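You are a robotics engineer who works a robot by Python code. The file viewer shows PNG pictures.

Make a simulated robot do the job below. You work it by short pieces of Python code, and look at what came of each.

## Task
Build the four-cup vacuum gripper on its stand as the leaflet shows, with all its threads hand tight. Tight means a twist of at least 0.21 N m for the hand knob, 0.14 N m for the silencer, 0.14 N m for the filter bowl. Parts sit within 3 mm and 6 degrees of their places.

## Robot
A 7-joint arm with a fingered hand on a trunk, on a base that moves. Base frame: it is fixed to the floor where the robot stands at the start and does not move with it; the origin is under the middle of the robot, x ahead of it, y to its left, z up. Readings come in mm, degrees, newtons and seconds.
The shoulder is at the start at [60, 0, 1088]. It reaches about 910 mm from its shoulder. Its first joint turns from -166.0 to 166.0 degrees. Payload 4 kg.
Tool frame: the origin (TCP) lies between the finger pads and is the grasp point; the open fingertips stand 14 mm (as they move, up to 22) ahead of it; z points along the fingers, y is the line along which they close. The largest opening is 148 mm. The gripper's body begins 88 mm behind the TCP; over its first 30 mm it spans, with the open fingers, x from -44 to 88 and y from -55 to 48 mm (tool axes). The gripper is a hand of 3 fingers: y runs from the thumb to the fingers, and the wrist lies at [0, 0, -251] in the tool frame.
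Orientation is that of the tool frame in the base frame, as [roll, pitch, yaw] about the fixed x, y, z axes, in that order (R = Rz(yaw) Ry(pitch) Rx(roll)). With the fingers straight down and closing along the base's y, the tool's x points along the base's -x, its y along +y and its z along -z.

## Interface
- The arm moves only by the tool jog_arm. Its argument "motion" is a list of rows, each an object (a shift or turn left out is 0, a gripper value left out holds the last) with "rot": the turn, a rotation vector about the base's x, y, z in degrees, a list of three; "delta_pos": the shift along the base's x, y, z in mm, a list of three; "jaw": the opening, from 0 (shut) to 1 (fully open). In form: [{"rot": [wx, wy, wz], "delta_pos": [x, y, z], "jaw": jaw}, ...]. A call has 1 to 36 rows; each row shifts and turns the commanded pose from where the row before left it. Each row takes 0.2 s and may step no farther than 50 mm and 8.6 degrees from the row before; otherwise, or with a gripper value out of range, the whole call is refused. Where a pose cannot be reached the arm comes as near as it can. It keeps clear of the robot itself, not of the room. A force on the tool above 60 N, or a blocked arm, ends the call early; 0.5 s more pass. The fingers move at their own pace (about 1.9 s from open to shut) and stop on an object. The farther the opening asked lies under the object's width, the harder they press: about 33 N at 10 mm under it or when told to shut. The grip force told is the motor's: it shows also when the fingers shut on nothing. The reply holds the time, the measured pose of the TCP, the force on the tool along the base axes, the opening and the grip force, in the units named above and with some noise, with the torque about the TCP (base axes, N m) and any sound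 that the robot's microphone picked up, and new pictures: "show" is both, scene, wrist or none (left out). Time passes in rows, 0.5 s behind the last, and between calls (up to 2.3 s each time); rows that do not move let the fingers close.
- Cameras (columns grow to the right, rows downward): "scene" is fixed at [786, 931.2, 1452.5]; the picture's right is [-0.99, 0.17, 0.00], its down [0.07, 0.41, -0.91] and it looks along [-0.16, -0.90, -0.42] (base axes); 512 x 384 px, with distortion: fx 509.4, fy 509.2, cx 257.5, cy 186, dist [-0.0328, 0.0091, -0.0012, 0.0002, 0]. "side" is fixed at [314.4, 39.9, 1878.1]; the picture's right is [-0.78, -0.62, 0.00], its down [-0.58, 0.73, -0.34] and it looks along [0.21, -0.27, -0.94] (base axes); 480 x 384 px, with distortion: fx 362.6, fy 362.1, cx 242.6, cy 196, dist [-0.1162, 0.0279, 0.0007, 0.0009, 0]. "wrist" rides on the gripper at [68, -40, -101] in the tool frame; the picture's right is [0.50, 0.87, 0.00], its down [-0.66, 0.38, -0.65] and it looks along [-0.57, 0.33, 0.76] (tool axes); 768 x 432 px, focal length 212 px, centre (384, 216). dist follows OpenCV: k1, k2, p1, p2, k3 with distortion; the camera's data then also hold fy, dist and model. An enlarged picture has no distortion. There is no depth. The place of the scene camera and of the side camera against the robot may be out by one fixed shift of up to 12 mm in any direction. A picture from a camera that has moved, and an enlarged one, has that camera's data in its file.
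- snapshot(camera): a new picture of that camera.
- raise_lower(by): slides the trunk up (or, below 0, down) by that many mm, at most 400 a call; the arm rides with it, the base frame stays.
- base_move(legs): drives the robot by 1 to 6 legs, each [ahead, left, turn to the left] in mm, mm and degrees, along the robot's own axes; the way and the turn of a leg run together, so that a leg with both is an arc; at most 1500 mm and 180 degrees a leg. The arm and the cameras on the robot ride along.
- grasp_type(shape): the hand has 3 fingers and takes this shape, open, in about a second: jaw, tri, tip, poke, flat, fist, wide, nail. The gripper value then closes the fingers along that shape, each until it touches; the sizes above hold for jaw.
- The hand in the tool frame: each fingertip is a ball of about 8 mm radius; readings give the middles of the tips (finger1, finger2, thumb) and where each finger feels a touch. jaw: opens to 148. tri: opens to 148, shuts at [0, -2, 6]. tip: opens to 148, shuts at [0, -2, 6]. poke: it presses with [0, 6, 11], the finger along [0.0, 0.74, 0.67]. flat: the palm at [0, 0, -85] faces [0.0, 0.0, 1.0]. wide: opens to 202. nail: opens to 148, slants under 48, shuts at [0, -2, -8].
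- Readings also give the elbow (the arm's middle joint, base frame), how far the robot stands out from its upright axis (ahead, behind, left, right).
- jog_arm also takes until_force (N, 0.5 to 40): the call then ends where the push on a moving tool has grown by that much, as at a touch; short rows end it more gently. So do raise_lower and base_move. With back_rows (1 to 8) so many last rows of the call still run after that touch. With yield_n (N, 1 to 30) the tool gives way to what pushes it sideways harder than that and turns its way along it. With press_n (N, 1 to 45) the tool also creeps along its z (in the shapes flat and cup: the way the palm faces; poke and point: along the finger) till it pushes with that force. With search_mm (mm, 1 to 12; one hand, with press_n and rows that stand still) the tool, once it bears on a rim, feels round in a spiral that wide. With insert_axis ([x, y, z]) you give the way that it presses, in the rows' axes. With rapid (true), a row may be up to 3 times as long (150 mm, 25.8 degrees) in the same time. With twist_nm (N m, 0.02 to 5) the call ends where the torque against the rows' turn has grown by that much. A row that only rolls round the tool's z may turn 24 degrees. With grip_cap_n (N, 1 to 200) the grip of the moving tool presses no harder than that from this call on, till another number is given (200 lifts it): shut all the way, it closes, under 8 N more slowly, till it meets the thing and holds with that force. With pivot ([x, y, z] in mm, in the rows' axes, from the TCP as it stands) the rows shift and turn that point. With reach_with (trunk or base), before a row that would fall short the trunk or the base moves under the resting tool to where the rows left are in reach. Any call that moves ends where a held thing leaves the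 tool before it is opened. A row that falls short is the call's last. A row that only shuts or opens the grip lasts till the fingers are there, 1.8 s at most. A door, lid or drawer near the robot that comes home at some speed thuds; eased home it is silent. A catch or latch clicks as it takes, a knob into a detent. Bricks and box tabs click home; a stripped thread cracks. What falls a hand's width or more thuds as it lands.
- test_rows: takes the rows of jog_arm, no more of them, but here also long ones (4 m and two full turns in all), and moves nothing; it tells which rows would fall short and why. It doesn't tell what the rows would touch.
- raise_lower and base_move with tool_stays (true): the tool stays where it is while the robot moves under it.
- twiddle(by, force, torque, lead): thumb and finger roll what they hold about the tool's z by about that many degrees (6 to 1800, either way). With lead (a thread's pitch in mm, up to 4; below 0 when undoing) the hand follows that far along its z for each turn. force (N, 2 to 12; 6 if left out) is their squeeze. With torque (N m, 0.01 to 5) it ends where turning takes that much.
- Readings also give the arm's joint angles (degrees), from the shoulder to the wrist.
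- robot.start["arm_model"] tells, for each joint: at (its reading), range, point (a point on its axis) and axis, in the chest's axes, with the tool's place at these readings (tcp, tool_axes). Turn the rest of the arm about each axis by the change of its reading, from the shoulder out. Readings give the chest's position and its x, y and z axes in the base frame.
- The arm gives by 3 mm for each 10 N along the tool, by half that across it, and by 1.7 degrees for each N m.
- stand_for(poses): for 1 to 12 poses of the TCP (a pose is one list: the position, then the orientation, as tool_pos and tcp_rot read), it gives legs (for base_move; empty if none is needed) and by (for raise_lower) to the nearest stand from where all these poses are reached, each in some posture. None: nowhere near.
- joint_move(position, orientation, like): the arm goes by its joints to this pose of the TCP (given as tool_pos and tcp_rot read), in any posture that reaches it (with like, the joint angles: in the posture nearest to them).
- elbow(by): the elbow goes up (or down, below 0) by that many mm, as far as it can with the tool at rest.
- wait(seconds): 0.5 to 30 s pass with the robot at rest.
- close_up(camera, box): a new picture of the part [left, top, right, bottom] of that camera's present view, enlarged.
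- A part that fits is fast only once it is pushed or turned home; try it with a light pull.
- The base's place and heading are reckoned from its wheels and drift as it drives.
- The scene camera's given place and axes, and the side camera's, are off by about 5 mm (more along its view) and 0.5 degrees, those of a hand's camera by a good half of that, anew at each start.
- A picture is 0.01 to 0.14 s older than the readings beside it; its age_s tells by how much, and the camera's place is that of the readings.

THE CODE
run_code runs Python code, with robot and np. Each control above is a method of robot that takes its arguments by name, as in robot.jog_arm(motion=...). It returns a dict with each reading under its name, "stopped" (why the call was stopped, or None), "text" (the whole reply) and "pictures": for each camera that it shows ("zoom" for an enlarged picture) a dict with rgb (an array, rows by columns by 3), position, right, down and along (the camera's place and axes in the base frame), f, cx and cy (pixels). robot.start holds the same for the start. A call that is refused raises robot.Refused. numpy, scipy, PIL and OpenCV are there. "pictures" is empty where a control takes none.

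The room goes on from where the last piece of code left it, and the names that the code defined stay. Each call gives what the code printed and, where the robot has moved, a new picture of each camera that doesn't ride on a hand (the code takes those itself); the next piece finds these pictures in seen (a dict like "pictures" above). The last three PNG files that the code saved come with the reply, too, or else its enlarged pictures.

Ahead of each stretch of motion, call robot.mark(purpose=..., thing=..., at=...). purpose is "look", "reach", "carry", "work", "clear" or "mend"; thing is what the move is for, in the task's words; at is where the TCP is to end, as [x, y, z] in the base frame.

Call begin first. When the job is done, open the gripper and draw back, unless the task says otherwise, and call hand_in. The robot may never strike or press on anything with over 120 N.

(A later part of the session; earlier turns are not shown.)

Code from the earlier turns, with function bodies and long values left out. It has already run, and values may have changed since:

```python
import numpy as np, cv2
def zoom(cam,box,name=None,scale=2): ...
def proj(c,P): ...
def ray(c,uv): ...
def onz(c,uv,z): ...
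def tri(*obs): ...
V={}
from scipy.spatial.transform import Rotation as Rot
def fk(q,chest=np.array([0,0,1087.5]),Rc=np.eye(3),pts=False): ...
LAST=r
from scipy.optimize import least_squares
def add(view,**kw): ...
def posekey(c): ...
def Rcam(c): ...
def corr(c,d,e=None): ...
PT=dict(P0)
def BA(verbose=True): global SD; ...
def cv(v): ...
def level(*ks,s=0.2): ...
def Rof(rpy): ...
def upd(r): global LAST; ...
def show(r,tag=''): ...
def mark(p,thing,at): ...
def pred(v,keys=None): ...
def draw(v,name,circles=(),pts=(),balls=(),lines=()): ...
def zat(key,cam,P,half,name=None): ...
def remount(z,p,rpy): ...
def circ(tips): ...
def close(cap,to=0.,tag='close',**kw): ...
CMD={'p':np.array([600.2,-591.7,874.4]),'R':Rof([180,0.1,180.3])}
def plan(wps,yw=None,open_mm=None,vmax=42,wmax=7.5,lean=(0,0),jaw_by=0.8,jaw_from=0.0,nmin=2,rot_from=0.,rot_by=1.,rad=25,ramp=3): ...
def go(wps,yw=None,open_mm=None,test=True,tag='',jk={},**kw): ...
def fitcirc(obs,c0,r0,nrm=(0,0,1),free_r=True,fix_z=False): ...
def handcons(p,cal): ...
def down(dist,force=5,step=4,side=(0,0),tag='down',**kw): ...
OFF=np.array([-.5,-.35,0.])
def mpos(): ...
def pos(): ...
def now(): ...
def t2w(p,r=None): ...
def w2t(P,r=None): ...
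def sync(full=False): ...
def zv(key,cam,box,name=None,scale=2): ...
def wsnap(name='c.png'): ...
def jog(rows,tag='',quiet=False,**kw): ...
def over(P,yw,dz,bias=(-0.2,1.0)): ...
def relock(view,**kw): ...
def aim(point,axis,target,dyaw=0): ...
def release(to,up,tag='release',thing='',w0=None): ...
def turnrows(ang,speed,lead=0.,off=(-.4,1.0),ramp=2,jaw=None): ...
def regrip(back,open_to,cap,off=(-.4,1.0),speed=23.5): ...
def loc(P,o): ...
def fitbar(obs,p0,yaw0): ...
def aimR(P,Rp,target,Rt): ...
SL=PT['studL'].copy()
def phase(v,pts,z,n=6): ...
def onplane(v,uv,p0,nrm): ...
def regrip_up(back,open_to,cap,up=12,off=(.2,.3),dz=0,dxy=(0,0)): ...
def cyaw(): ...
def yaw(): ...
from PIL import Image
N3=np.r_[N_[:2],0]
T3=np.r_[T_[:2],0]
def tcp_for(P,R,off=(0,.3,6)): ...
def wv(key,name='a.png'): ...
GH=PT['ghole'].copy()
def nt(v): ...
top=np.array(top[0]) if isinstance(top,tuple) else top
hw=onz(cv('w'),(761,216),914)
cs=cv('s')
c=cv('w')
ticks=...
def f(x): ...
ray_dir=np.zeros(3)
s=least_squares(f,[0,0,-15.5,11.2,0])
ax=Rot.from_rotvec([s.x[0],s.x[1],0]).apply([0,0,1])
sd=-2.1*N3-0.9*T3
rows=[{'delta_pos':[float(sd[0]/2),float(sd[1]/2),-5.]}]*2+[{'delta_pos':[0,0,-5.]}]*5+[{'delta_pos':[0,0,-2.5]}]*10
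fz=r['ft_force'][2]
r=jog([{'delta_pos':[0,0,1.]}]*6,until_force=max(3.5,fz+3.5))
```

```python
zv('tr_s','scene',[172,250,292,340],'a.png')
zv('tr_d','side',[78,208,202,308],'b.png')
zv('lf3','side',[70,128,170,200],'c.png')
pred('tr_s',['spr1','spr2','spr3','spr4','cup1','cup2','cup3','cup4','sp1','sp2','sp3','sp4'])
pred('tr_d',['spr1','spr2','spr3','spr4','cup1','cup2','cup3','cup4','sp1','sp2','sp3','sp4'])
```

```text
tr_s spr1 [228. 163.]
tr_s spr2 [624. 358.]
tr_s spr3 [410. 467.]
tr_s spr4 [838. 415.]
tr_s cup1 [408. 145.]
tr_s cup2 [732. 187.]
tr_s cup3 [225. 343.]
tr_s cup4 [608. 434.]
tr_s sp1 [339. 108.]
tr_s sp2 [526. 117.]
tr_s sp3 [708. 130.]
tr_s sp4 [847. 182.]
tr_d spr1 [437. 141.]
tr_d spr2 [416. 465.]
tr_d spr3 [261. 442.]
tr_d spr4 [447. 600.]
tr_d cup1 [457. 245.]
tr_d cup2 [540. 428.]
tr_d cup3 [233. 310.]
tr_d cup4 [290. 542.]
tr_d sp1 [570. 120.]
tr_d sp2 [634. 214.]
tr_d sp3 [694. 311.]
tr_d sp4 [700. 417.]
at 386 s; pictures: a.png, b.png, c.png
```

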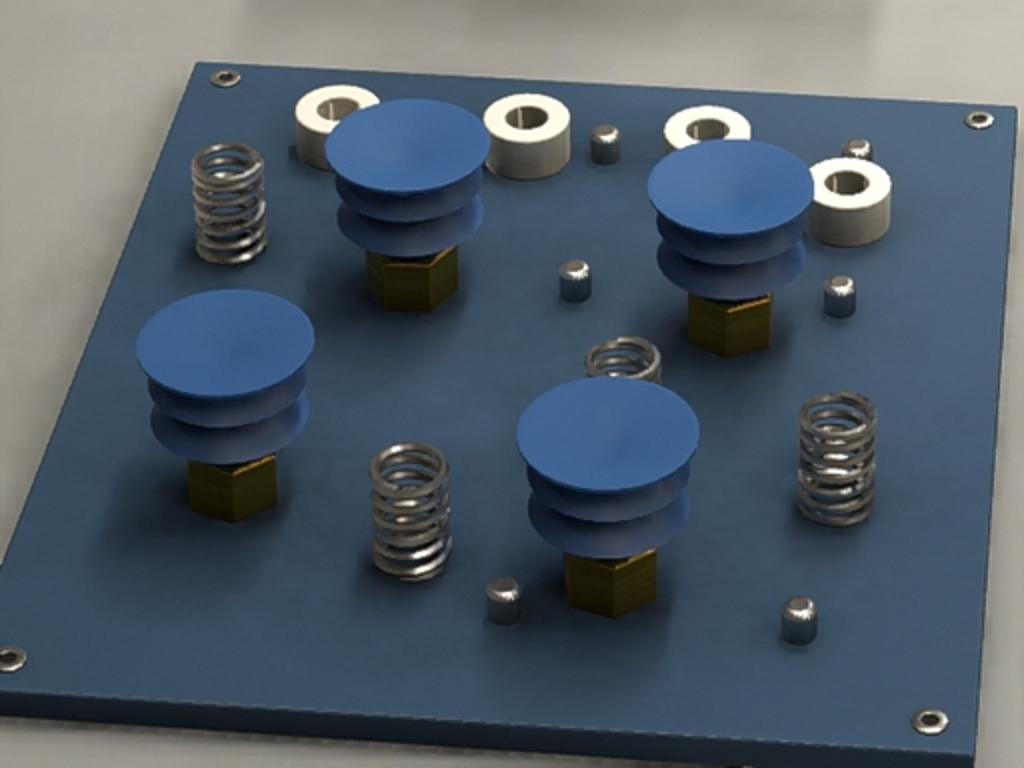

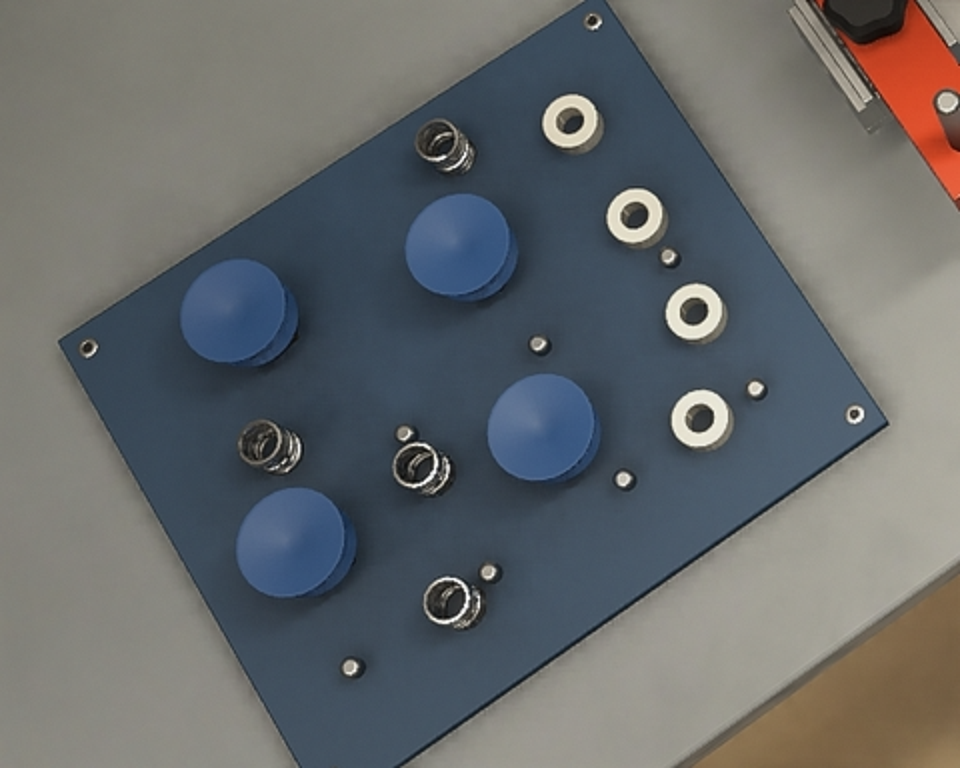

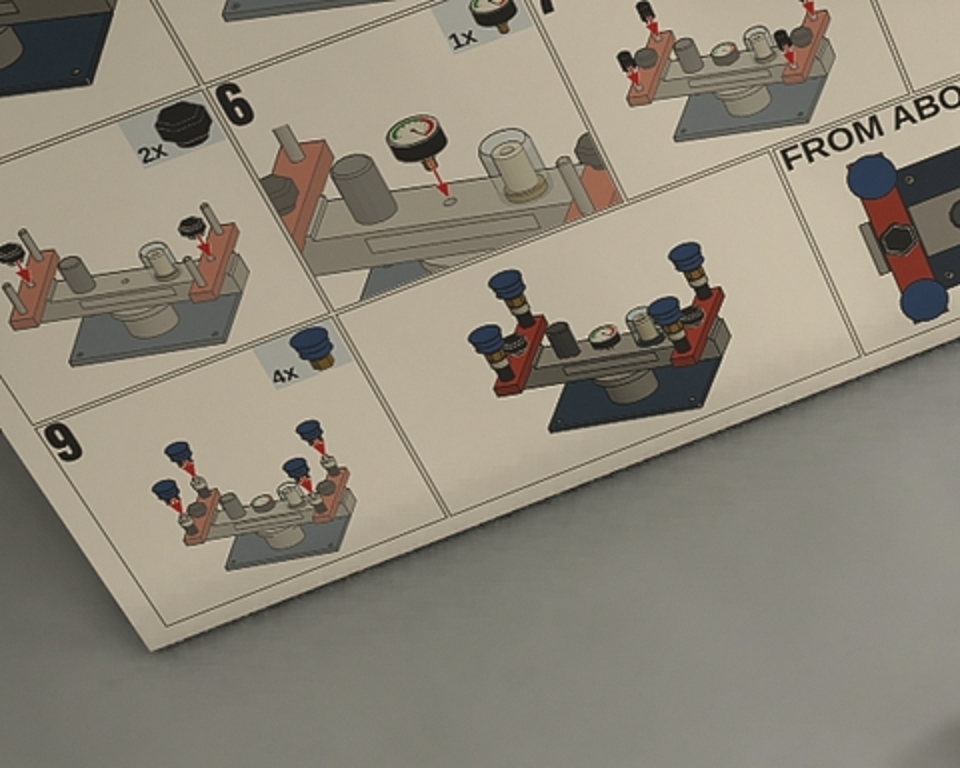

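```python
for k in ['w3a','w4a','w5a','w6a','w7a']:
    print(k,V[k]['tool'])
Image.fromarray(V['w4a']['rgb']).resize((1536,864),Image.LANCZOS).save('a.png')
Image.fromarray(V['s4']['rgb']).resize((1024,768),Image.LANCZOS).save('b.png')
Image.fromarray(V['s5']['rgb']).resize((1024,768),Image.LANCZOS).save('c.png')
```

```text
w3a (array([ 600.23, -591.57,  874.34]), [180.0, 0.1, -179.7])
w4a (array([ 599.8, -591.5,  874.4]), [180.0, 0.1, -179.7])
w5a (array([ 614.07, -166.01,  985.06]), [-179.9, 0.0, 140.1])
w6a (array([ 611.7, -166.6,  968.6]), [178.0, -0.1, 140.1])
w7a (array([ 611.7, -168.1,  937. ]), [178.0, -0.1, 140.1])
at 386 s; pictures: a.png, b.png, c.png
```

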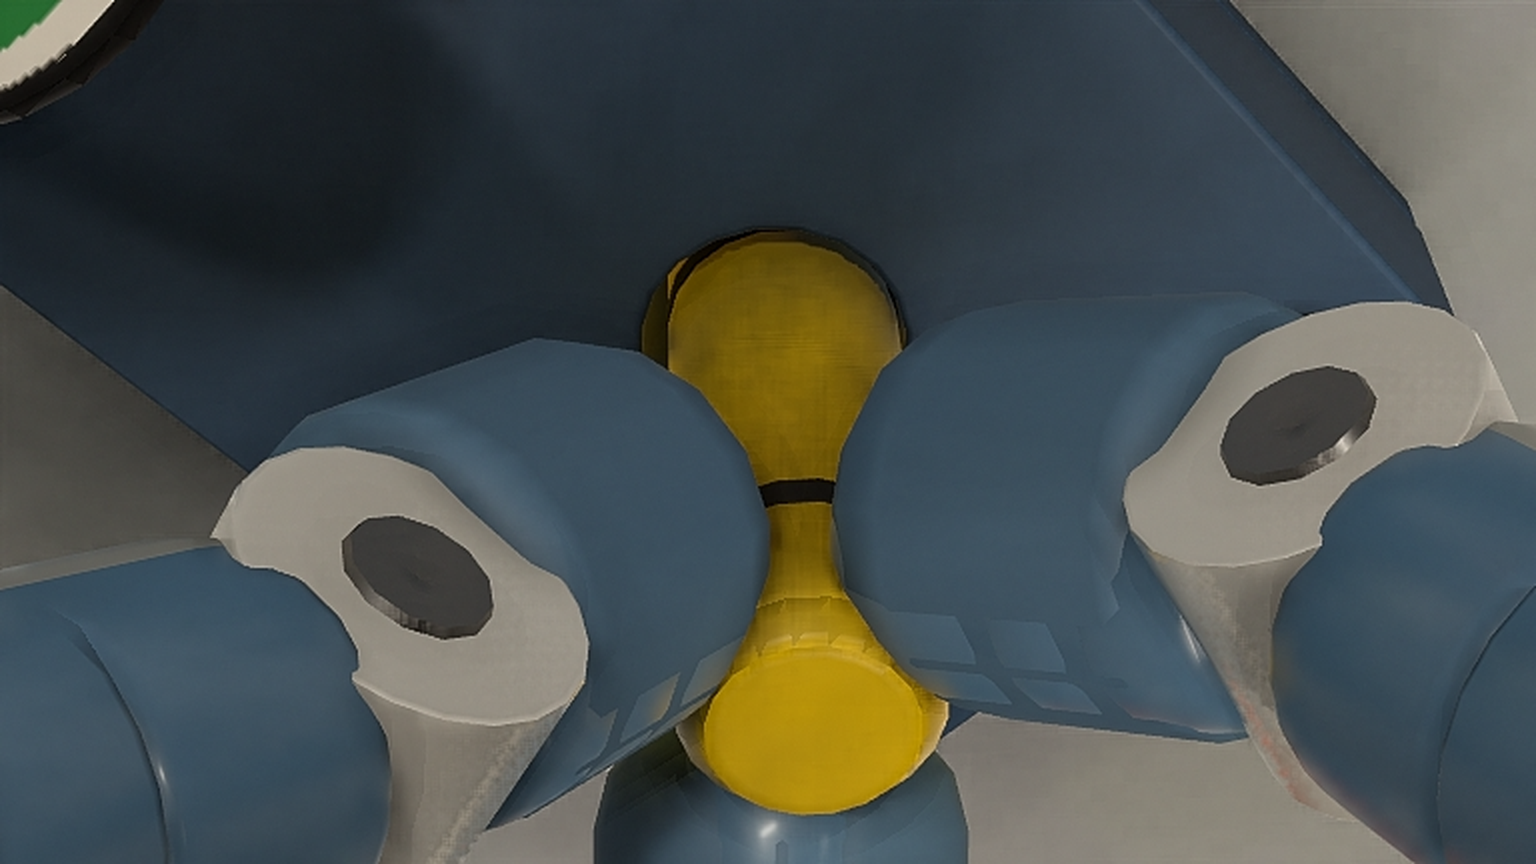

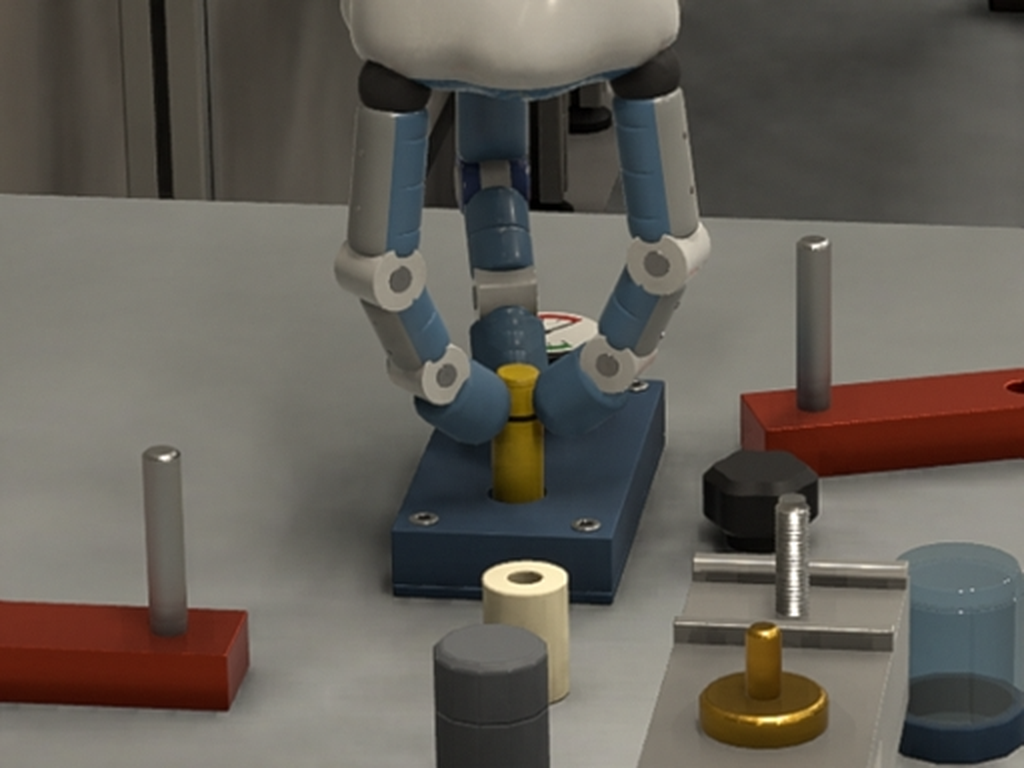

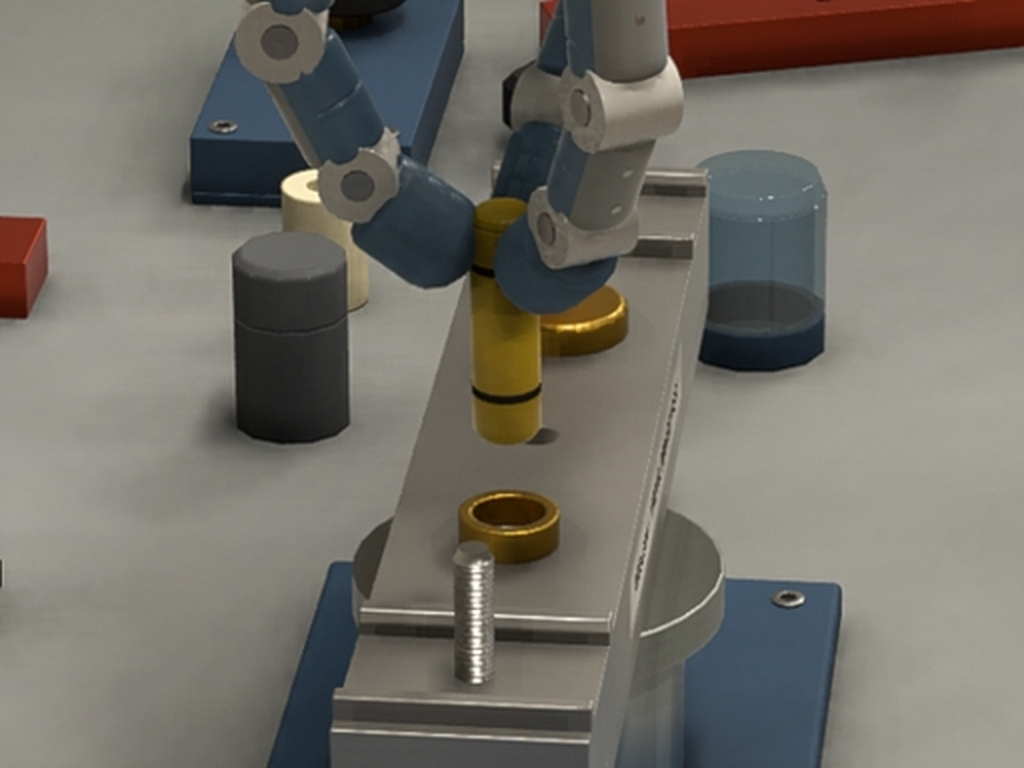

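```python
AZ=np.radians([30,150,-90])
def joint(view,uv,tool,fi,side):
    p,rpy=tool;R=Rof(rpy);c=cv(view)
    o=R.inv().apply(c['position']-p);d=R.inv().apply(ray(c,uv))
    e=np.array([np.cos(AZ[fi]),np.sin(AZ[fi]),0]);n=np.array([-e[1],e[0],0]);sg=np.sign(o@n)
    t=(sg*side-o@n)/(d@n);P=o+t*d;return np.round([P@e,P[2]],1)
print('w3a DIP',joint('w3a',(451,419),V['w3a']['tool'],2,11),joint('w3a',(1141,367),V['w3a']['tool'],0,11),'PIP',joint('w3a',(35,530),V['w3a']['tool'],2,12.5),joint('w3a',(1490,545),V['w3a']['tool'],0,12.5))
print('w4a DIP',joint('w4a',(418,575),V['w4a']['tool'],2,11),joint('w4a',(1297,425),V['w4a']['tool'],0,11))
print('s5',joint('s5',(357,187),V['w5a']['tool'],1,11),joint('s5',(280,43),V['w5a']['tool'],1,12.5))
tl=(pos(),LAST['tcp_rot'])
print('now',joint('s',(155,330),tl,1,11),joint('s',(68,43),tl,1,12.5),np.hypot(*LAST['fingertips'][1][:2]))
print('now w',joint('w',(463,337),tl,2,11),joint('w',(1129,268),tl,0,11),joint('w',(62,432),tl,2,12.5),joint('w',(1455,443),tl,0,12.5))
for uv in [(371,412),(325,510),(275,540),(222,527),(133,425),(140,400),(250,287)]: print(uv,joint('s',uv,tl,1,0))
for uv in [(478,205),(478,250),(465,275),(432,287),(355,245),(352,228),(405,155)]: print(uv,joint('s5',uv,V['w5a']['tool'],1,0))
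```

```text
w3a DIP [ 34.  -19.4] [ 38.  -15.1] PIP [ 52.8 -46.3] [ 50.9 -46.1]
w4a DIP [ 23.2 -20.3] [ 29.6 -14.3]
s5 [ 29.8 -11.7] [ 44.1 -42.6]
now [ 40.6 -11.6] [ 52.3 -43.6] 24.018534509832193
now w [ 32.1 -20.6] [ 39.7 -16.4] [ 51.7 -46.5] [ 51.5 -46.9]
(371, 412) [17.9 -0.7]
(325, 510) [21.8 11.6]
(275, 540) [26.9 15.9]
(222, 527) [32.8 15.3]
(133, 425) [43.4  4.8]
(140, 400) [42.9  1.8]
(250, 287) [ 32.2 -13.2]
(478, 205) [ 6.3 -3.2]
(478, 250) [6.4 6.5]
(465, 275) [ 9.  11.9]
(432, 287) [15.7 14.5]
(355, 245) [30.9  5.4]
(352, 228) [31.4  1.7]
(405, 155) [ 20.7 -14. ]
at 386 s; pictures: none, as the robot has not moved
```

```python
for k,a,b in [('spr1',(228,162),(440,143)),('spr2',(623,357),(417,466)),('spr3',(409,466),(263,444)),('spr4',(838,412),(448,601)),('cup1',(408,146),(457,246)),('cup2',(731,186),(540,427)),('cup3',(226,342),(233,310)),('cup4',(608,434),(290,542))]:
    P,e=tri((cv('tr_s'),a),(cv('tr_d'),b));print(k,P,np.round(e,2),P-PT[k])
pins=[onz(cv('tr_d'),uv,839.5) for uv in [(668,256),(539,344),(756,388),(624,479),(405,433),(490,572),(351,667)]]+[onz(cv('tr_s'),(504,586),839.5)]
print(tri((cv('tr_s'),(575,267)),(cv('tr_d'),(539,344))),tri((cv('tr_s'),(799,604)),(cv('tr_d'),(351,667))))
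print(np.round(pins,1))
def hand_spheres(p,R,r):
    S=[]
    for a in AZ:
        e=np.array([np.cos(a),np.sin(a),0]);n=np.array([-e[1],e[0],0]);pip=44+.7*(r-12.5)
        L=[(r+3.5,4.5,10.5,0),(r+7,1.3,10.7,0),(r+11,-2,10.7,0),(r+16.5,-13.5,8,3),(r+16.5,-13.5,8,-3)]
        for t in (.25,.5,.75): L.append((r+16.5+(pip-r-16.5)*t,-13.5-30.5*t,9.5,0))
        L+=[(pip,-44,10,3.5),(pip,-44,10,-3.5),(pip-1,-60,12,0),(pip-2,-75,12,0)]
        for rho,z,rad,s in L: S.append(np.r_[p+R.apply(e*rho+n*s+[0,0,z]),rad])
    return np.array(S)
def clearance(S,obs):
    best=(1e9,None)
    for name,c,r,zt in obs:
        dh=np.hypot(S[:,0]-c[0],S[:,1]-c[1])-r;dv=S[:,2]-zt
        d=np.where((dh>0)&(dv>0),np.hypot(dh,dv),np.maximum(dh,dv))-S[:,3]
        if d.min()<best[0]:best=(round(float(d.min()),1),name)
    return best
ON={k:True for k in PT if k[:2]=='sp' and k!='spig' or k[:3]=='cup'}
def tray_obs(skip):
    o=[('pin%d'%i,p,4,840.5) for i,p in enumerate(pins)]
    for k,v in ON.items():
        if v and k!=skip: o.append((k,PT[k],)+{'spr':(8.7,856),'cup':(20.2,872)}.get(k[:3],(11,842.5)))
    return o
for k in ['spr1','spr2','spr3','spr4']:
    print(k,[(y,clearance(hand_spheres(np.r_[PT[k][:2],855.5],Rof([180,0,y]),19),tray_obs(k))) for y in range(75,195,6)])
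```

```text
spr1 [753.31  27.78 854.94] [0.75 0.75] [-0.69 -0.37 -0.35]
spr2 [669.55 123.87 855.6 ] [0.47 0.47] [-0.19 -0.07  0.03]
spr3 [721.85 154.7  855.01] [0.76 0.76] [-0.53 -0.09 -0.15]
spr4 [624.9  152.2  855.46] [0.38 0.38] [-0.43 -0.02  0.65]
cup1 [711.43  53.36 871.82] [0.21 0.21] [-0.07  0.45  0.03]
cup2 [637.75  83.48 871.94] [0.02 0.02] [ 0.29 -0.23  0.19]
cup3 [760.23 124.77 871.97] [0.1 0.1] [-0.07  0.03  0.36]
cup4 [680.46 172.09 871.67] [0.05 0.05] [-0.01 -0.    0.06]
(array([672.11,  61.45, 837.49]), [np.float64(0.5166899383717897), np.float64(0.5166899383719432)]) (array([641.64, 194.24, 837.66]), [np.float64(0.42528513758581715), np.float64(0.4252851375860794)])
[[655.5   4.2 839.5]
 [670.9  61.6 839.5]
 [592.8  21.1 839.5]
 [608.7  78.9 839.5]
 [687.2 119.2 839.5]
 [624.4 136.3 839.5]
 [640.7 194.1 839.5]
 [704.8 179.2 839.5]]
spr1 [(75, (-11.0, 'cup1')), (81, (-10.1, 'cup1')), (87, (-7.0, 'cup1')), (93, (-3.6, 'cup1')), (99, (0.0, 'cup1')), (105, (3.7, 'cup1')), (111, (7.5, 'cup1')), (117, (10.5, 'cup1')), (123, (9.3, 'sp1')), (129, (7.2, 'cup1')), (135, (3.4, 'cup1')), (141, (-0.3, 'cup1')), (147, (-3.9, 'cup1')), (153, (-7.3, 'cup1')), (159, (-10.3, 'cup1')), (165, (-11.0, 'cup1')), (171, (-11.0, 'cup1')), (177, (-11.6, 'cup1')), (183, (-11.6, 'cup1')), (189, (-11.0, 'cup1'))]
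spr2 [(75, (-4.0, 'cup4')), (81, (-7.3, 'cup4')), (87, (-10.4, 'cup4')), (93, (-11.0, 'cup4')), (99, (-11.0, 'cup4')), (105, (-11.5, 'cup4')), (111, (-11.4, 'cup4')), (117, (-11.0, 'cup4')), (123, (-11.0, 'cup4')), (129, (-11.0, 'cup2')), (135, (-11.0, 'cup2')), (141, (-11.0, 'cup2')), (147, (-11.0, 'cup2')), (153, (-11.0, 'cup2')), (159, (-9.6, 'cup2')), (165, (-6.9, 'cup2')), (171, (-3.8, 'cup2')), (177, (-0.3, 'cup2')), (183, (3.3, 'cup2')), (189, (-0.4, 'cup4'))]
spr3 [(75, (-14.8, 'cup4')), (81, (-13.3, 'cup4')), (87, (-11.1, 'cup4')), (93, (-11.0, 'cup3')), (99, (-11.0, 'cup3')), (105, (-12.0, 'cup3')), (111, (-12.5, 'cup3')), (117, (-12.2, 'cup3')), (123, (-11.0, 'cup3')), (129, (-11.0, 'cup3')), (135, (-9.7, 'cup3')), (141, (-6.4, 'cup3')), (147, (-2.9, 'cup3')), (153, (-5.4, 'cup4')), (159, (-9.0, 'cup4')), (165, (-11.0, 'cup4')), (171, (-12.2, 'cup4')), (177, (-14.1, 'cup4')), (183, (-15.3, 'cup4')), (189, (-15.5, 'cup4'))]
spr4 [(75, (-0.1, 'cup4')), (81, (1.8, 'pin5')), (87, (2.6, 'pin5')), (93, (3.7, 'pin5')), (99, (4.8, 'pin5')), (105, (4.9, 'spr2')), (111, (3.8, 'spr2')), (117, (3.3, 'spr2')), (123, (3.6, 'spr2')), (129, (4.7, 'spr2')), (135, (4.7, 'pin5')), (141, (1.6, 'cup4')), (147, (-1.1, 'cup4')), (153, (-3.3, 'cup4')), (159, (-4.7, 'cup4')), (165, (-5.2, 'cup4')), (171, (-5.0, 'cup4')), (177, (-5.1, 'cup4')), (183, (-4.3, 'cup4')), (189, (-2.5, 'cup4'))]
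at 386 s; pictures: none, as the robot has not moved
```

```python
PT['spr1']=np.array([753.6,27.9,855.2]);PT['spr3']=np.array([722.1,154.7,855.2]);PT['spr4']=np.array([625.1,152.2,855.2]);PT['spr2']=np.array([669.6,123.9,855.2])
def Rl(y,ln): return Rot.from_rotvec(np.radians([ln[0],ln[1],0]))*Rof([180,0,y])
def evalg(k,y,ln,zc,r,along='tool'):
    R=Rl(y,ln);p=tcp_for([PT[k][0],PT[k][1],zc],R,(0,0,4));ob=tray_obs(k)
    d=-R.apply([0,0,1]) if along=='tool' else np.array([0,0,1.])
    return min((clearance(hand_spheres(p+d*h,R,r),ob) for h in (0,6,12,20,30)),key=lambda x:x[0])
for k,ys in [('spr3',range(138,160,2)),('spr2',range(174,194,2))]:
  for mag in (0,6,9,12,15):
    res=[]
    for y in ys:
        for a in (range(0,360,15) if mag else [0]):
            ln=(mag*np.cos(np.radians(a)),mag*np.sin(np.radians(a)))
            res.append((evalg(k,y,ln,851.,18,'z'),y,a))
    res.sort(key=lambda x:-x[0][0]);print(k,mag,res[:3])
```

```text
spr3 0 [((-2.6, 'cup4'), 148, 0), ((-3.3, 'cup3'), 146, 0), ((-3.8, 'cup4'), 150, 0)]
spr3 6 [((-1.2, 'cup4'), 148, 135), ((-1.3, 'cup4'), 148, 150), ((-1.4, 'cup3'), 146, 195)]
spr3 9 [((-1.0, 'cup4'), 148, 135), ((-1.2, 'pin7'), 146, 165), ((-1.2, 'cup3'), 148, 120)]
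spr3 12 [((-0.8, 'cup4'), 148, 135), ((-0.9, 'cup3'), 148, 120), ((-1.2, 'pin7'), 146, 150)]
spr3 15 [((-0.6, 'cup3'), 148, 120), ((-0.7, 'pin7'), 148, 135), ((-0.9, 'cup4'), 150, 105)]
spr2 0 [((2.7, 'cup2'), 182, 0), ((2.7, 'cup4'), 184, 0), ((1.5, 'cup2'), 180, 0)]
spr2 6 [((4.3, 'cup2'), 182, 75), ((4.3, 'cup4'), 184, 30), ((4.2, 'cup4'), 184, 45)]
spr2 9 [((4.6, 'cup4'), 184, 30), ((4.5, 'cup4'), 184, 45), ((4.4, 'pin4'), 182, 60)]
spr2 12 [((5.0, 'cup4'), 184, 30), ((4.7, 'cup4'), 184, 45), ((4.5, 'cup2'), 182, 45)]
spr2 15 [((5.2, 'cup2'), 184, 30), ((4.9, 'cup4'), 184, 45), ((4.6, 'cup2'), 186, 0)]
at 386 s; pictures: none, as the robot has not moved
```

```python
zv('po_s','scene',[205,140,295,207.5],'a.png')
zv('po_d','side',[165,178,225,240],'b.png')
zat('cu_s','scene',PT['cup4']-[0,0,20],20,'c.png')
PT['Lp+']=np.array([691.2,-123.9,979.4]);PT['Lp-']=np.array([572.1,-90.7,979.4])
pred('po_s',['Lp+','Lp-','Rp+','Rp-']);pred('po_d',['Lp+','Lp-'])
```

```text
po_s Lp+ [159. 495.]
po_s Lp- [776. 521.]
po_s Rp+ [324.  97.]
po_s Rp- [847. 115.]
po_d Lp+ [232. 102.]
po_d Lp- [543. 544.]
at 386 s; pictures: a.png, b.png, c.png
```

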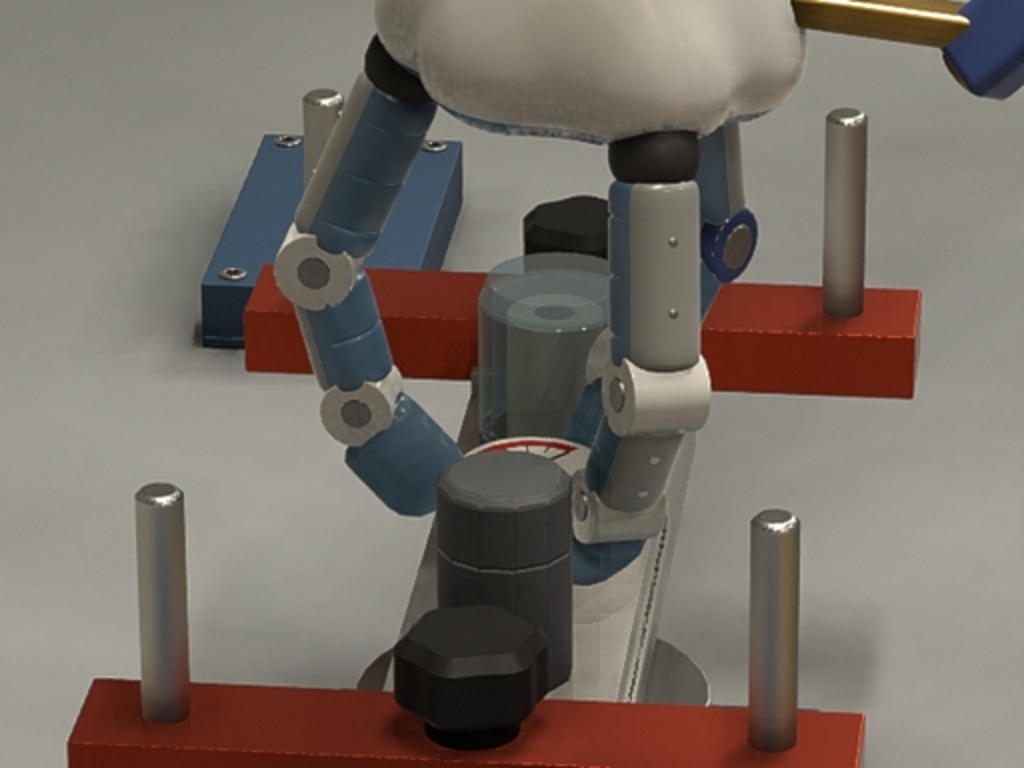

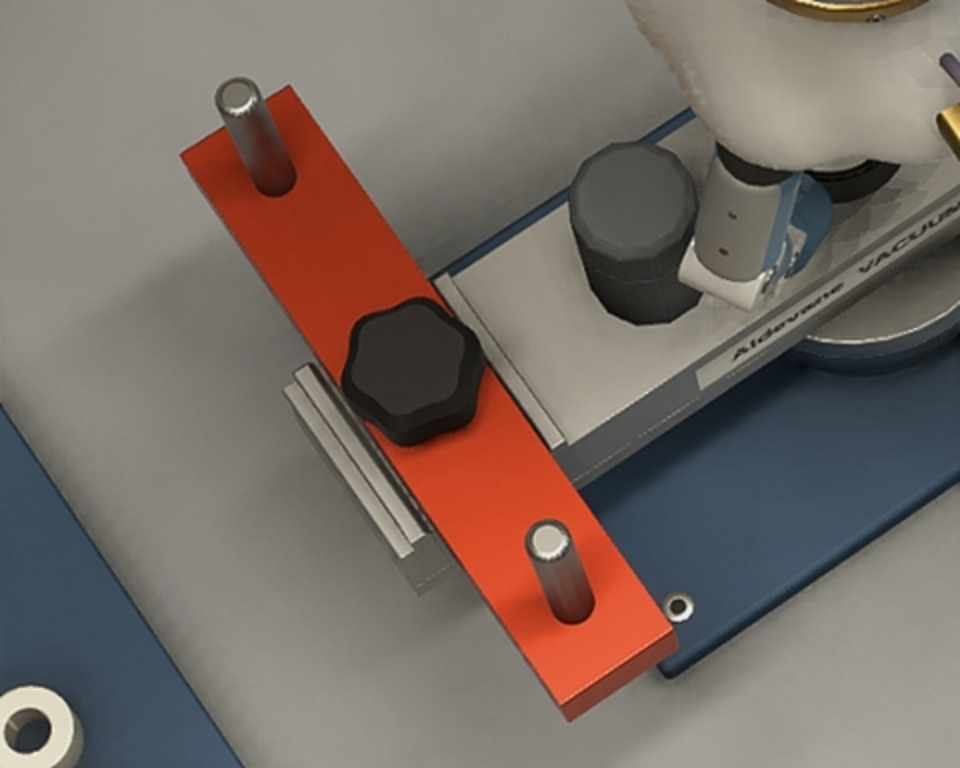

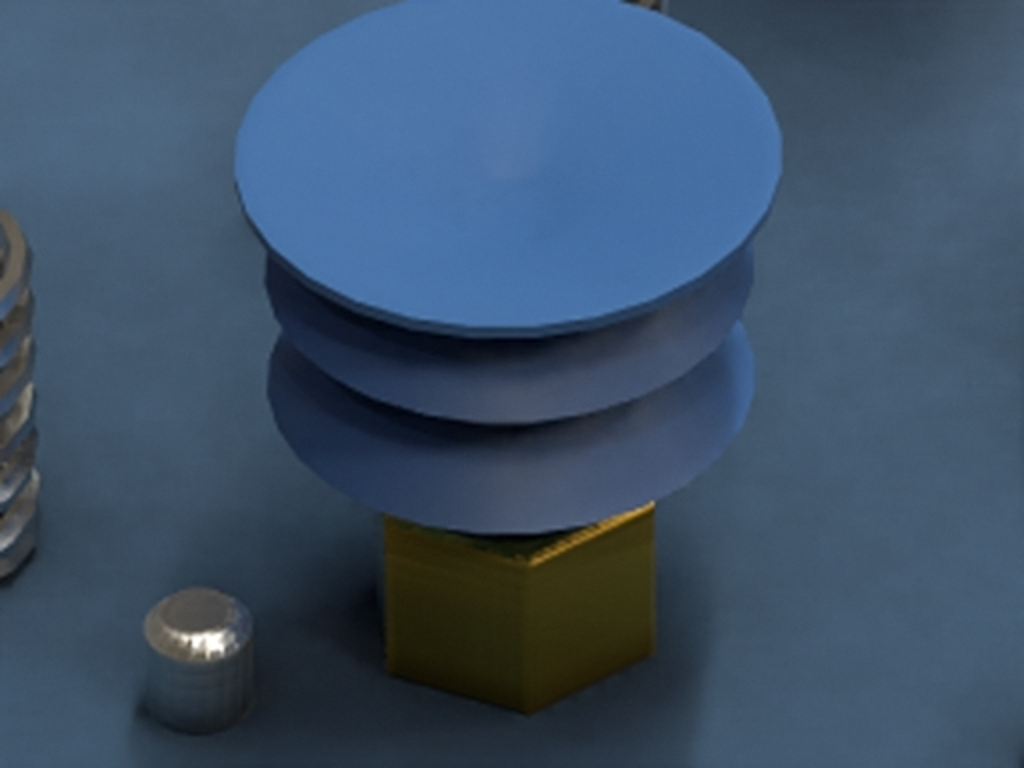

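```python
for k,a,b in [('Lp+',(159,490),(238,97)),('Lp-',(775,516),(548,540))]:
    P,e=tri((cv('po_s'),a),(cv('po_d'),b));print(k,P,np.round(e,2),P-PT[k],onz(cv('po_d'),b,979.4),onz(cv('po_s'),a,979.4));PT[k]=np.r_[P[:2],979.4]
print(onz(cv('po_s'),(323,95),979.4)-PT['Rp+'],onz(cv('po_s'),(847,114),979.4)-PT['Rp-'])
print(np.linalg.norm(PT['Lp+']-PT['Lp-']),(PT['Lp+']+PT['Lp-'])/2-SL)
k='spr1';Y=120.
R=Rl(Y,(0,0));ts=tcp_for([PT[k][0],PT[k][1],849.],R,(-.3,.6,6));print(ts)
mark('clear','gauge',CMD['p']+[0,0,45])
up=-CMD['R'].apply([0,0,1])
rows=[{'jaw':41/148}]+[{'delta_pos':[float(x) for x in up*d]} for d in (3,8,14,20)]
r=jog(rows,quiet=True);print(r['tool_pos'],r['ft_force'],r['width'],r['stopped'])
mark('reach','spring',ts)
r=go([[600,-205,1018],[690,-70,1018],[ts[0]-3,ts[1]-4,940],ts+[0,0,27]],Y,26,lean=(0,0),vmax=42,rad=40,rot_by=.85)
wv('wg','a.png')
zat('w','wrist',PT[k],80,'b.png')
zat('s','scene',PT[k]+[0,0,10],22,'c.png')
```

```text
Lp+ [ 690.96 -125.57  979.74] [0.1 0.1] [-0.24 -1.67  0.34] [ 690.99 -125.6   979.4 ] [ 690.97 -126.45  979.4 ]
Lp- [571.93 -91.99 979.79] [0.1 0.1] [-0.17 -1.29  0.39] [571.94 -92.01 979.4 ] [571.82 -92.93 979.4 ]
[-0.03 -1.38  0.05] [-0.2  -0.44  0.05]
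123.67782883615243 [ 0.34 -0.42 38.37]
[752.93  27.86 855.  ]
[591.8, -213.2, 980.6] [-0.6, 0.3, 0.7] 42.4 None
test: would fall short: row 9, 10 (row 9: joint 1, 2 at its end (1 is at the shoulder); short by 20.0 mm and 1.0 degrees; another posture of the arm reaches the last pose; with reach_with the robot looks for a place from which the rows are in reach)
fingertips at the last pose, as now bent (base frame): [[752.0, 57.0, 877.0], [776.0, 14.0, 875.0], [727.0, 15.0, 876.0]]
at 388 s; pictures: scene, side, a.png, b.png, c.png
```

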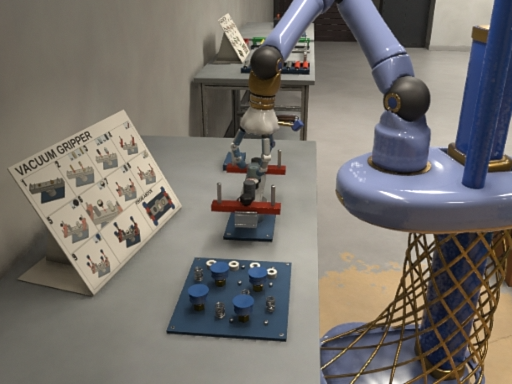

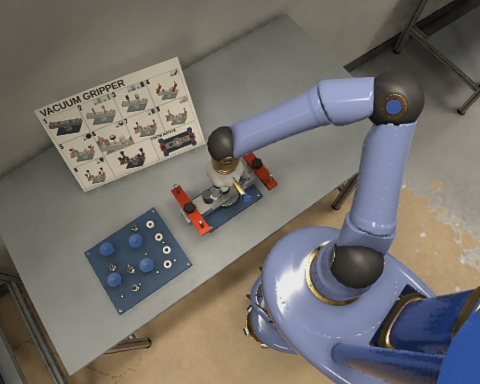

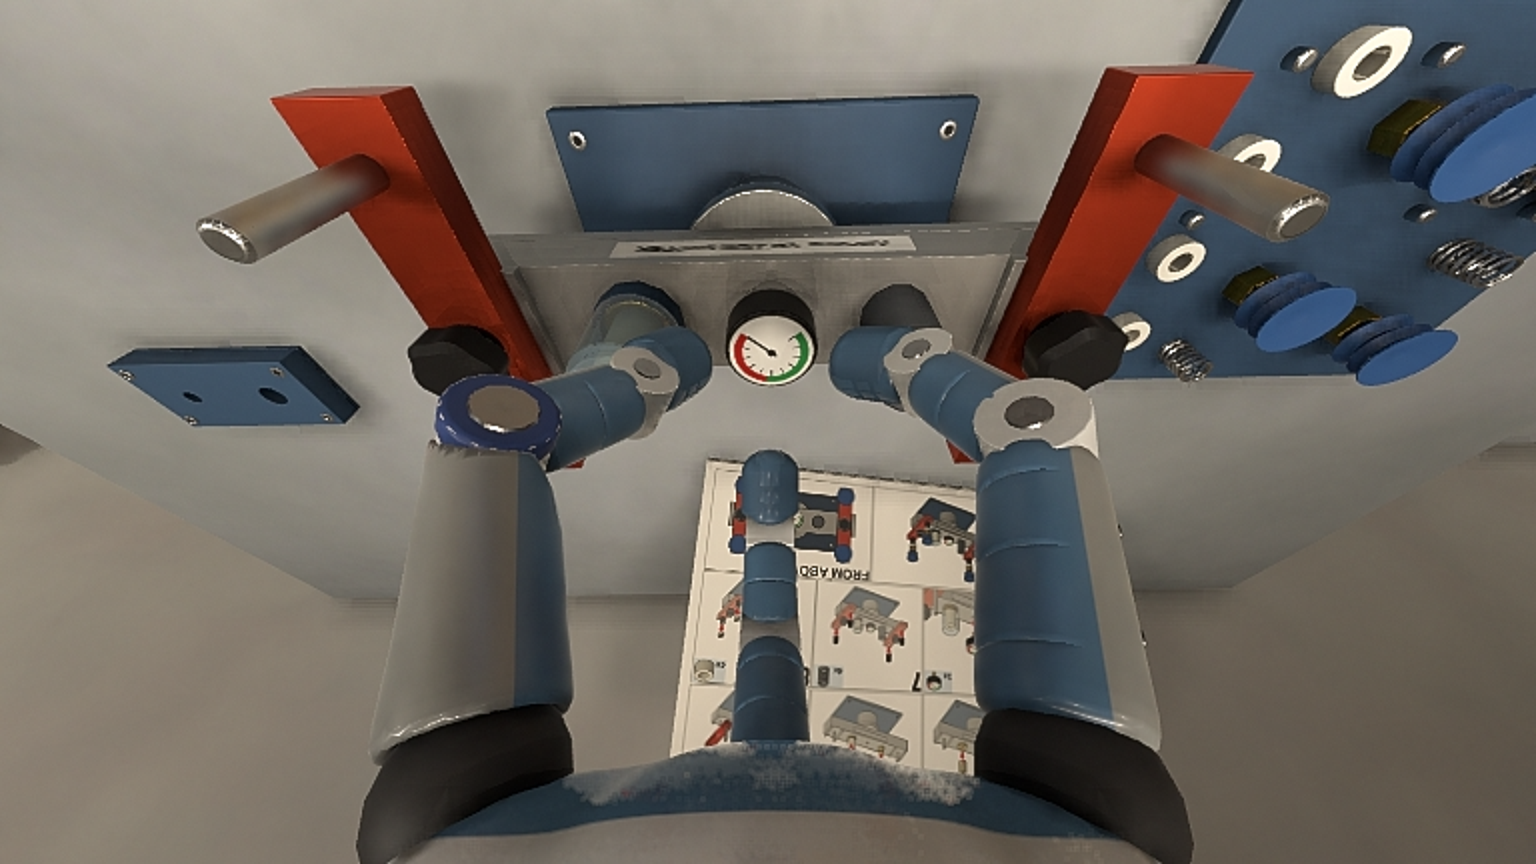

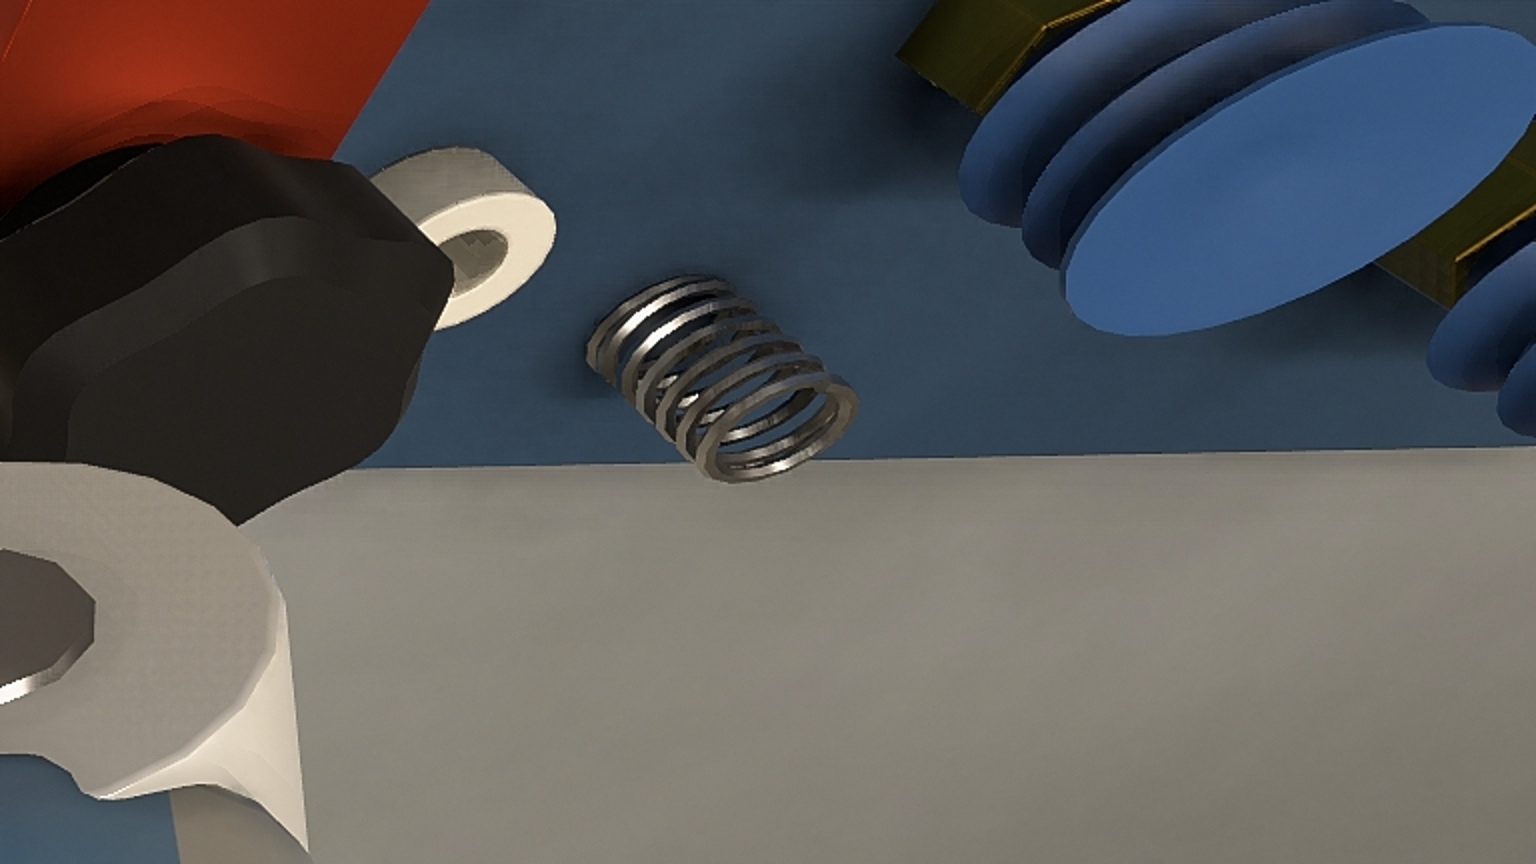

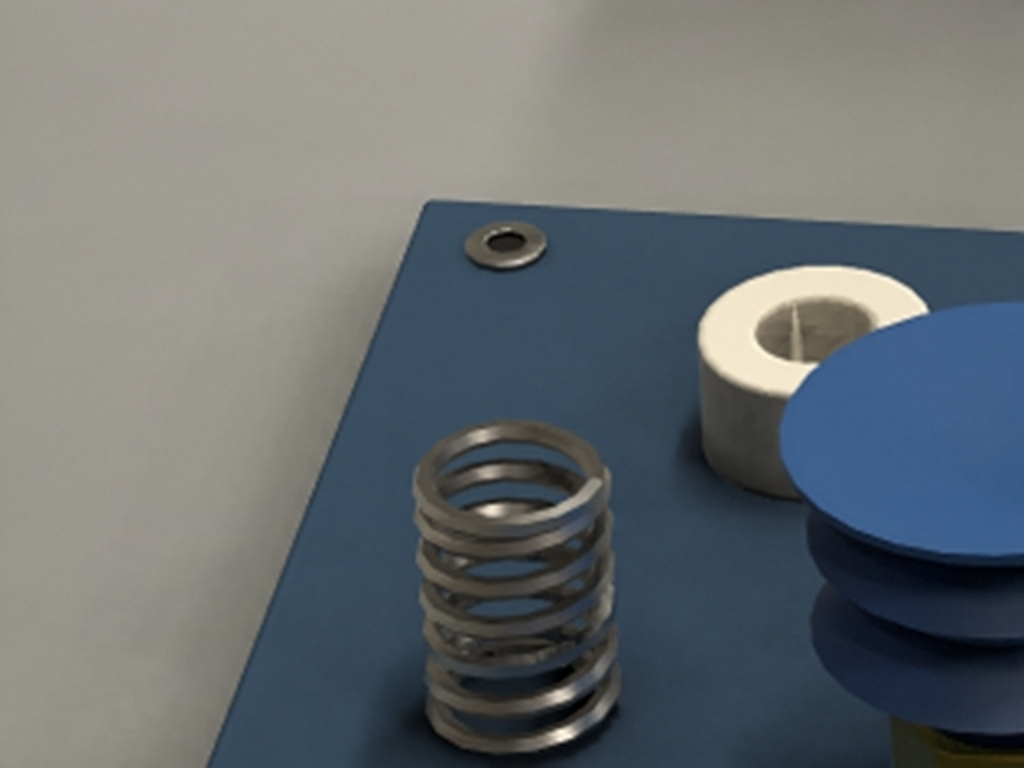

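```python
am=robot.start['arm_model'];print(am)
print(LAST['text'])
def tst(wps,y,**kw):
    t=robot.test_rows(motion=plan(wps,y,None,**kw)[:36]);return t['text'].split('\n')[0]
for k,y in [('spr1',120),('spr2',183),('spr2',63),('spr3',148),('spr4',125),('sp1',120),('sp4',120),('cup3',134),('cup4',134)]:
    P=PT[k];print(k,y,tst([[600,-205,1018],[P[0]*.7+600*.3,-60,1018],P+[0,0,60],P],y,vmax=42,rad=40,rot_by=.85))
poses=[[*PT[k],180,0,y] for k,y in [('spr1',120),('spr3',148),('spr4',125),('sp4',120),('cup3',134)]]+[[*PT[k][:2],1030,180,0,134] for k in ('Rp-','Rp+','Lp-')]+[[*PT['Rp-'][:2],955,180,0,134]]
print(robot.stand_for(poses=[[float(x) for x in p] for p in poses])['text'])
```

```text
{'at': [-31.14, -42.5, -54.95, 104.51, -34.29, 101.0, -112.69], 'range': [[-164.0, 164.0], [-84.0, 118.0], [-147.0, 147.0], [2.0, 147.0], [-164.0, 164.0], [-115.0, 115.0], [-172.0, 172.0]], 'point': [[60.1, 0.0, -161.7], [60.1, 0.0, 0.2], [1.7, -35.3, 74.7], [-105.8, -135.2, 262.6], [-25.4, -191.1, 311.9], [173.8, -274.4, 353.9], [173.8, -274.4, 283.9]], 'axis': [[-0.0001, 0.0, -1.0], [-0.5171, 0.8559, 0.0], [-0.5781, -0.3493, 0.7374], [0.2197, 0.8037, 0.553], [0.9056, -0.3789, 0.1908], [0.386, 0.9225, -0.0001], [0.0, 0.0, -1.0]], 'slides': [False, False, False, False, False, False, False], 'tcp': [173.8, -274.4, 103.2], 'tool_axes': [[-1.0, 0.0002, 0.0], [0.0002, 1.0, 0.0], [0.0, 0.0, -1.0]]}
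time_s: 388.2
tool_pos: [591.8, -213.2, 980.6]
tcp_rot: [176.9, 5.1, 133.0]
ft_force: [-0.6, 0.3, 0.7]
wrist_torque: [0.0, 0.02, -0.05]
width: 42.4
grasp_force: 0.0
shape: tip
fingertips: [[23.7, 14.7, 4.6], [-25.0, 14.2, 5.7], [-0.2, -28.4, 5.2]]
joint angles: [-116.1, -38.8, -100.5, 126.2, -53.8, 53.6, 4.3]
elbow: [344.3, -383.1, 1388.2]
joints allow a turn about the tool's z of: [200.0, -190.0]
trunk travel left (down, up): [-565.0, 25.0]
robot x, y, heading: [160.8, -208.5, -0.0]
stands out: [499.0, 331.0, 307.0, 303.0]
chest position: [156.1, -204.4, 1129.3]
chest axes: [[1.0, -0.0038, -0.0001], [0.0038, 1.0, 0.0], [0.0001, 0.0, 1.0]]
spr1 120 would fall short: row 10, 11 (row 10: joint 1 at its end (1 is at the shoulder); short by 40.0 mm and 2.0 degrees; another posture of the arm reaches the last pose; with reach_with the robot looks for a place from which the rows are in reach)
spr2 183 would fall short: row 9, 10, 11, 12 (row 9: joint 1 at its end (1 is at the shoulder); short by 3.0 mm and 0.0 degrees; another posture of the arm reaches the last pose; with reach_with the robot looks for a place from which the rows are in reach)
spr2 63 would fall short: row 10, 11, 12, 13 (row 10: joint 1 at its end (1 is at the shoulder); short by 25.0 mm and 5.0 degrees; another posture of the arm reaches the last pose; with reach_with the robot looks for a place from which the rows are in reach)
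spr3 148 would fall short: row 9, 10, 11, 12, 13 (row 9: joint 1 at its end (1 is at the shoulder); short by 15.0 mm and 1.0 degrees; another posture of the arm reaches the last pose; with reach_with the robot looks for a place from which the rows are in reach)
spr4 125 would fall short: row 9, 10, 11, 12 (row 9: joint 1 at its end (1 is at the shoulder); short by 16.0 mm and 0.0 degrees; another posture of the arm reaches the last pose; with reach_with the robot looks for a place from which the rows are in reach)
sp1 120 every row is in reach
sp4 120 every row is in reach
cup3 134 would fall short: row 9, 10, 11, 12, 13 (row 9: joint 1 at its end (1 is at the shoulder); short by 10.0 mm and 0.0 degrees; another posture of the arm reaches the last pose; with reach_with the robot looks for a place from which the rows are in reach)
cup4 134 would fall short: row 9, 10, 11, 12, 13 (row 9: joint 1 at its end (1 is at the shoulder); short by 13.0 mm and 0.0 degrees; another posture of the arm reaches the last pose; with reach_with the robot looks for a place from which the rows are in reach)
legs: [[75.0, 75.0, 0.0]]
by: 0.0
at 388 s; pictures: scene, side
```

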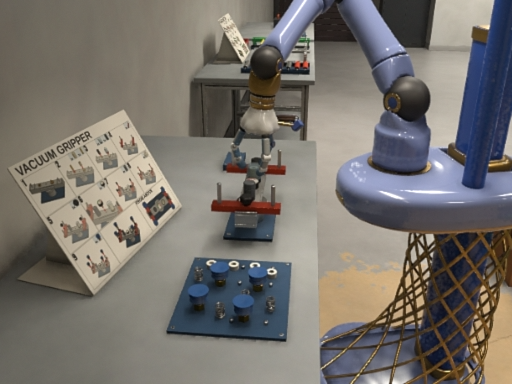

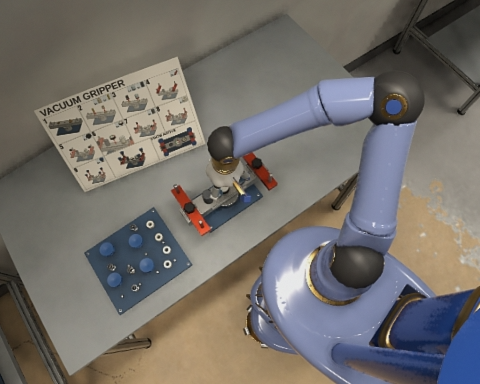

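```python
print(OFF)
zv('fl','side',[100,200,330,384],'a.png')
zv('fl2','scene',[256,192,512,384],'b.png')
```

```text
[-0.5  -0.35  0.  ]
at 388 s; pictures: a.png, b.png
```

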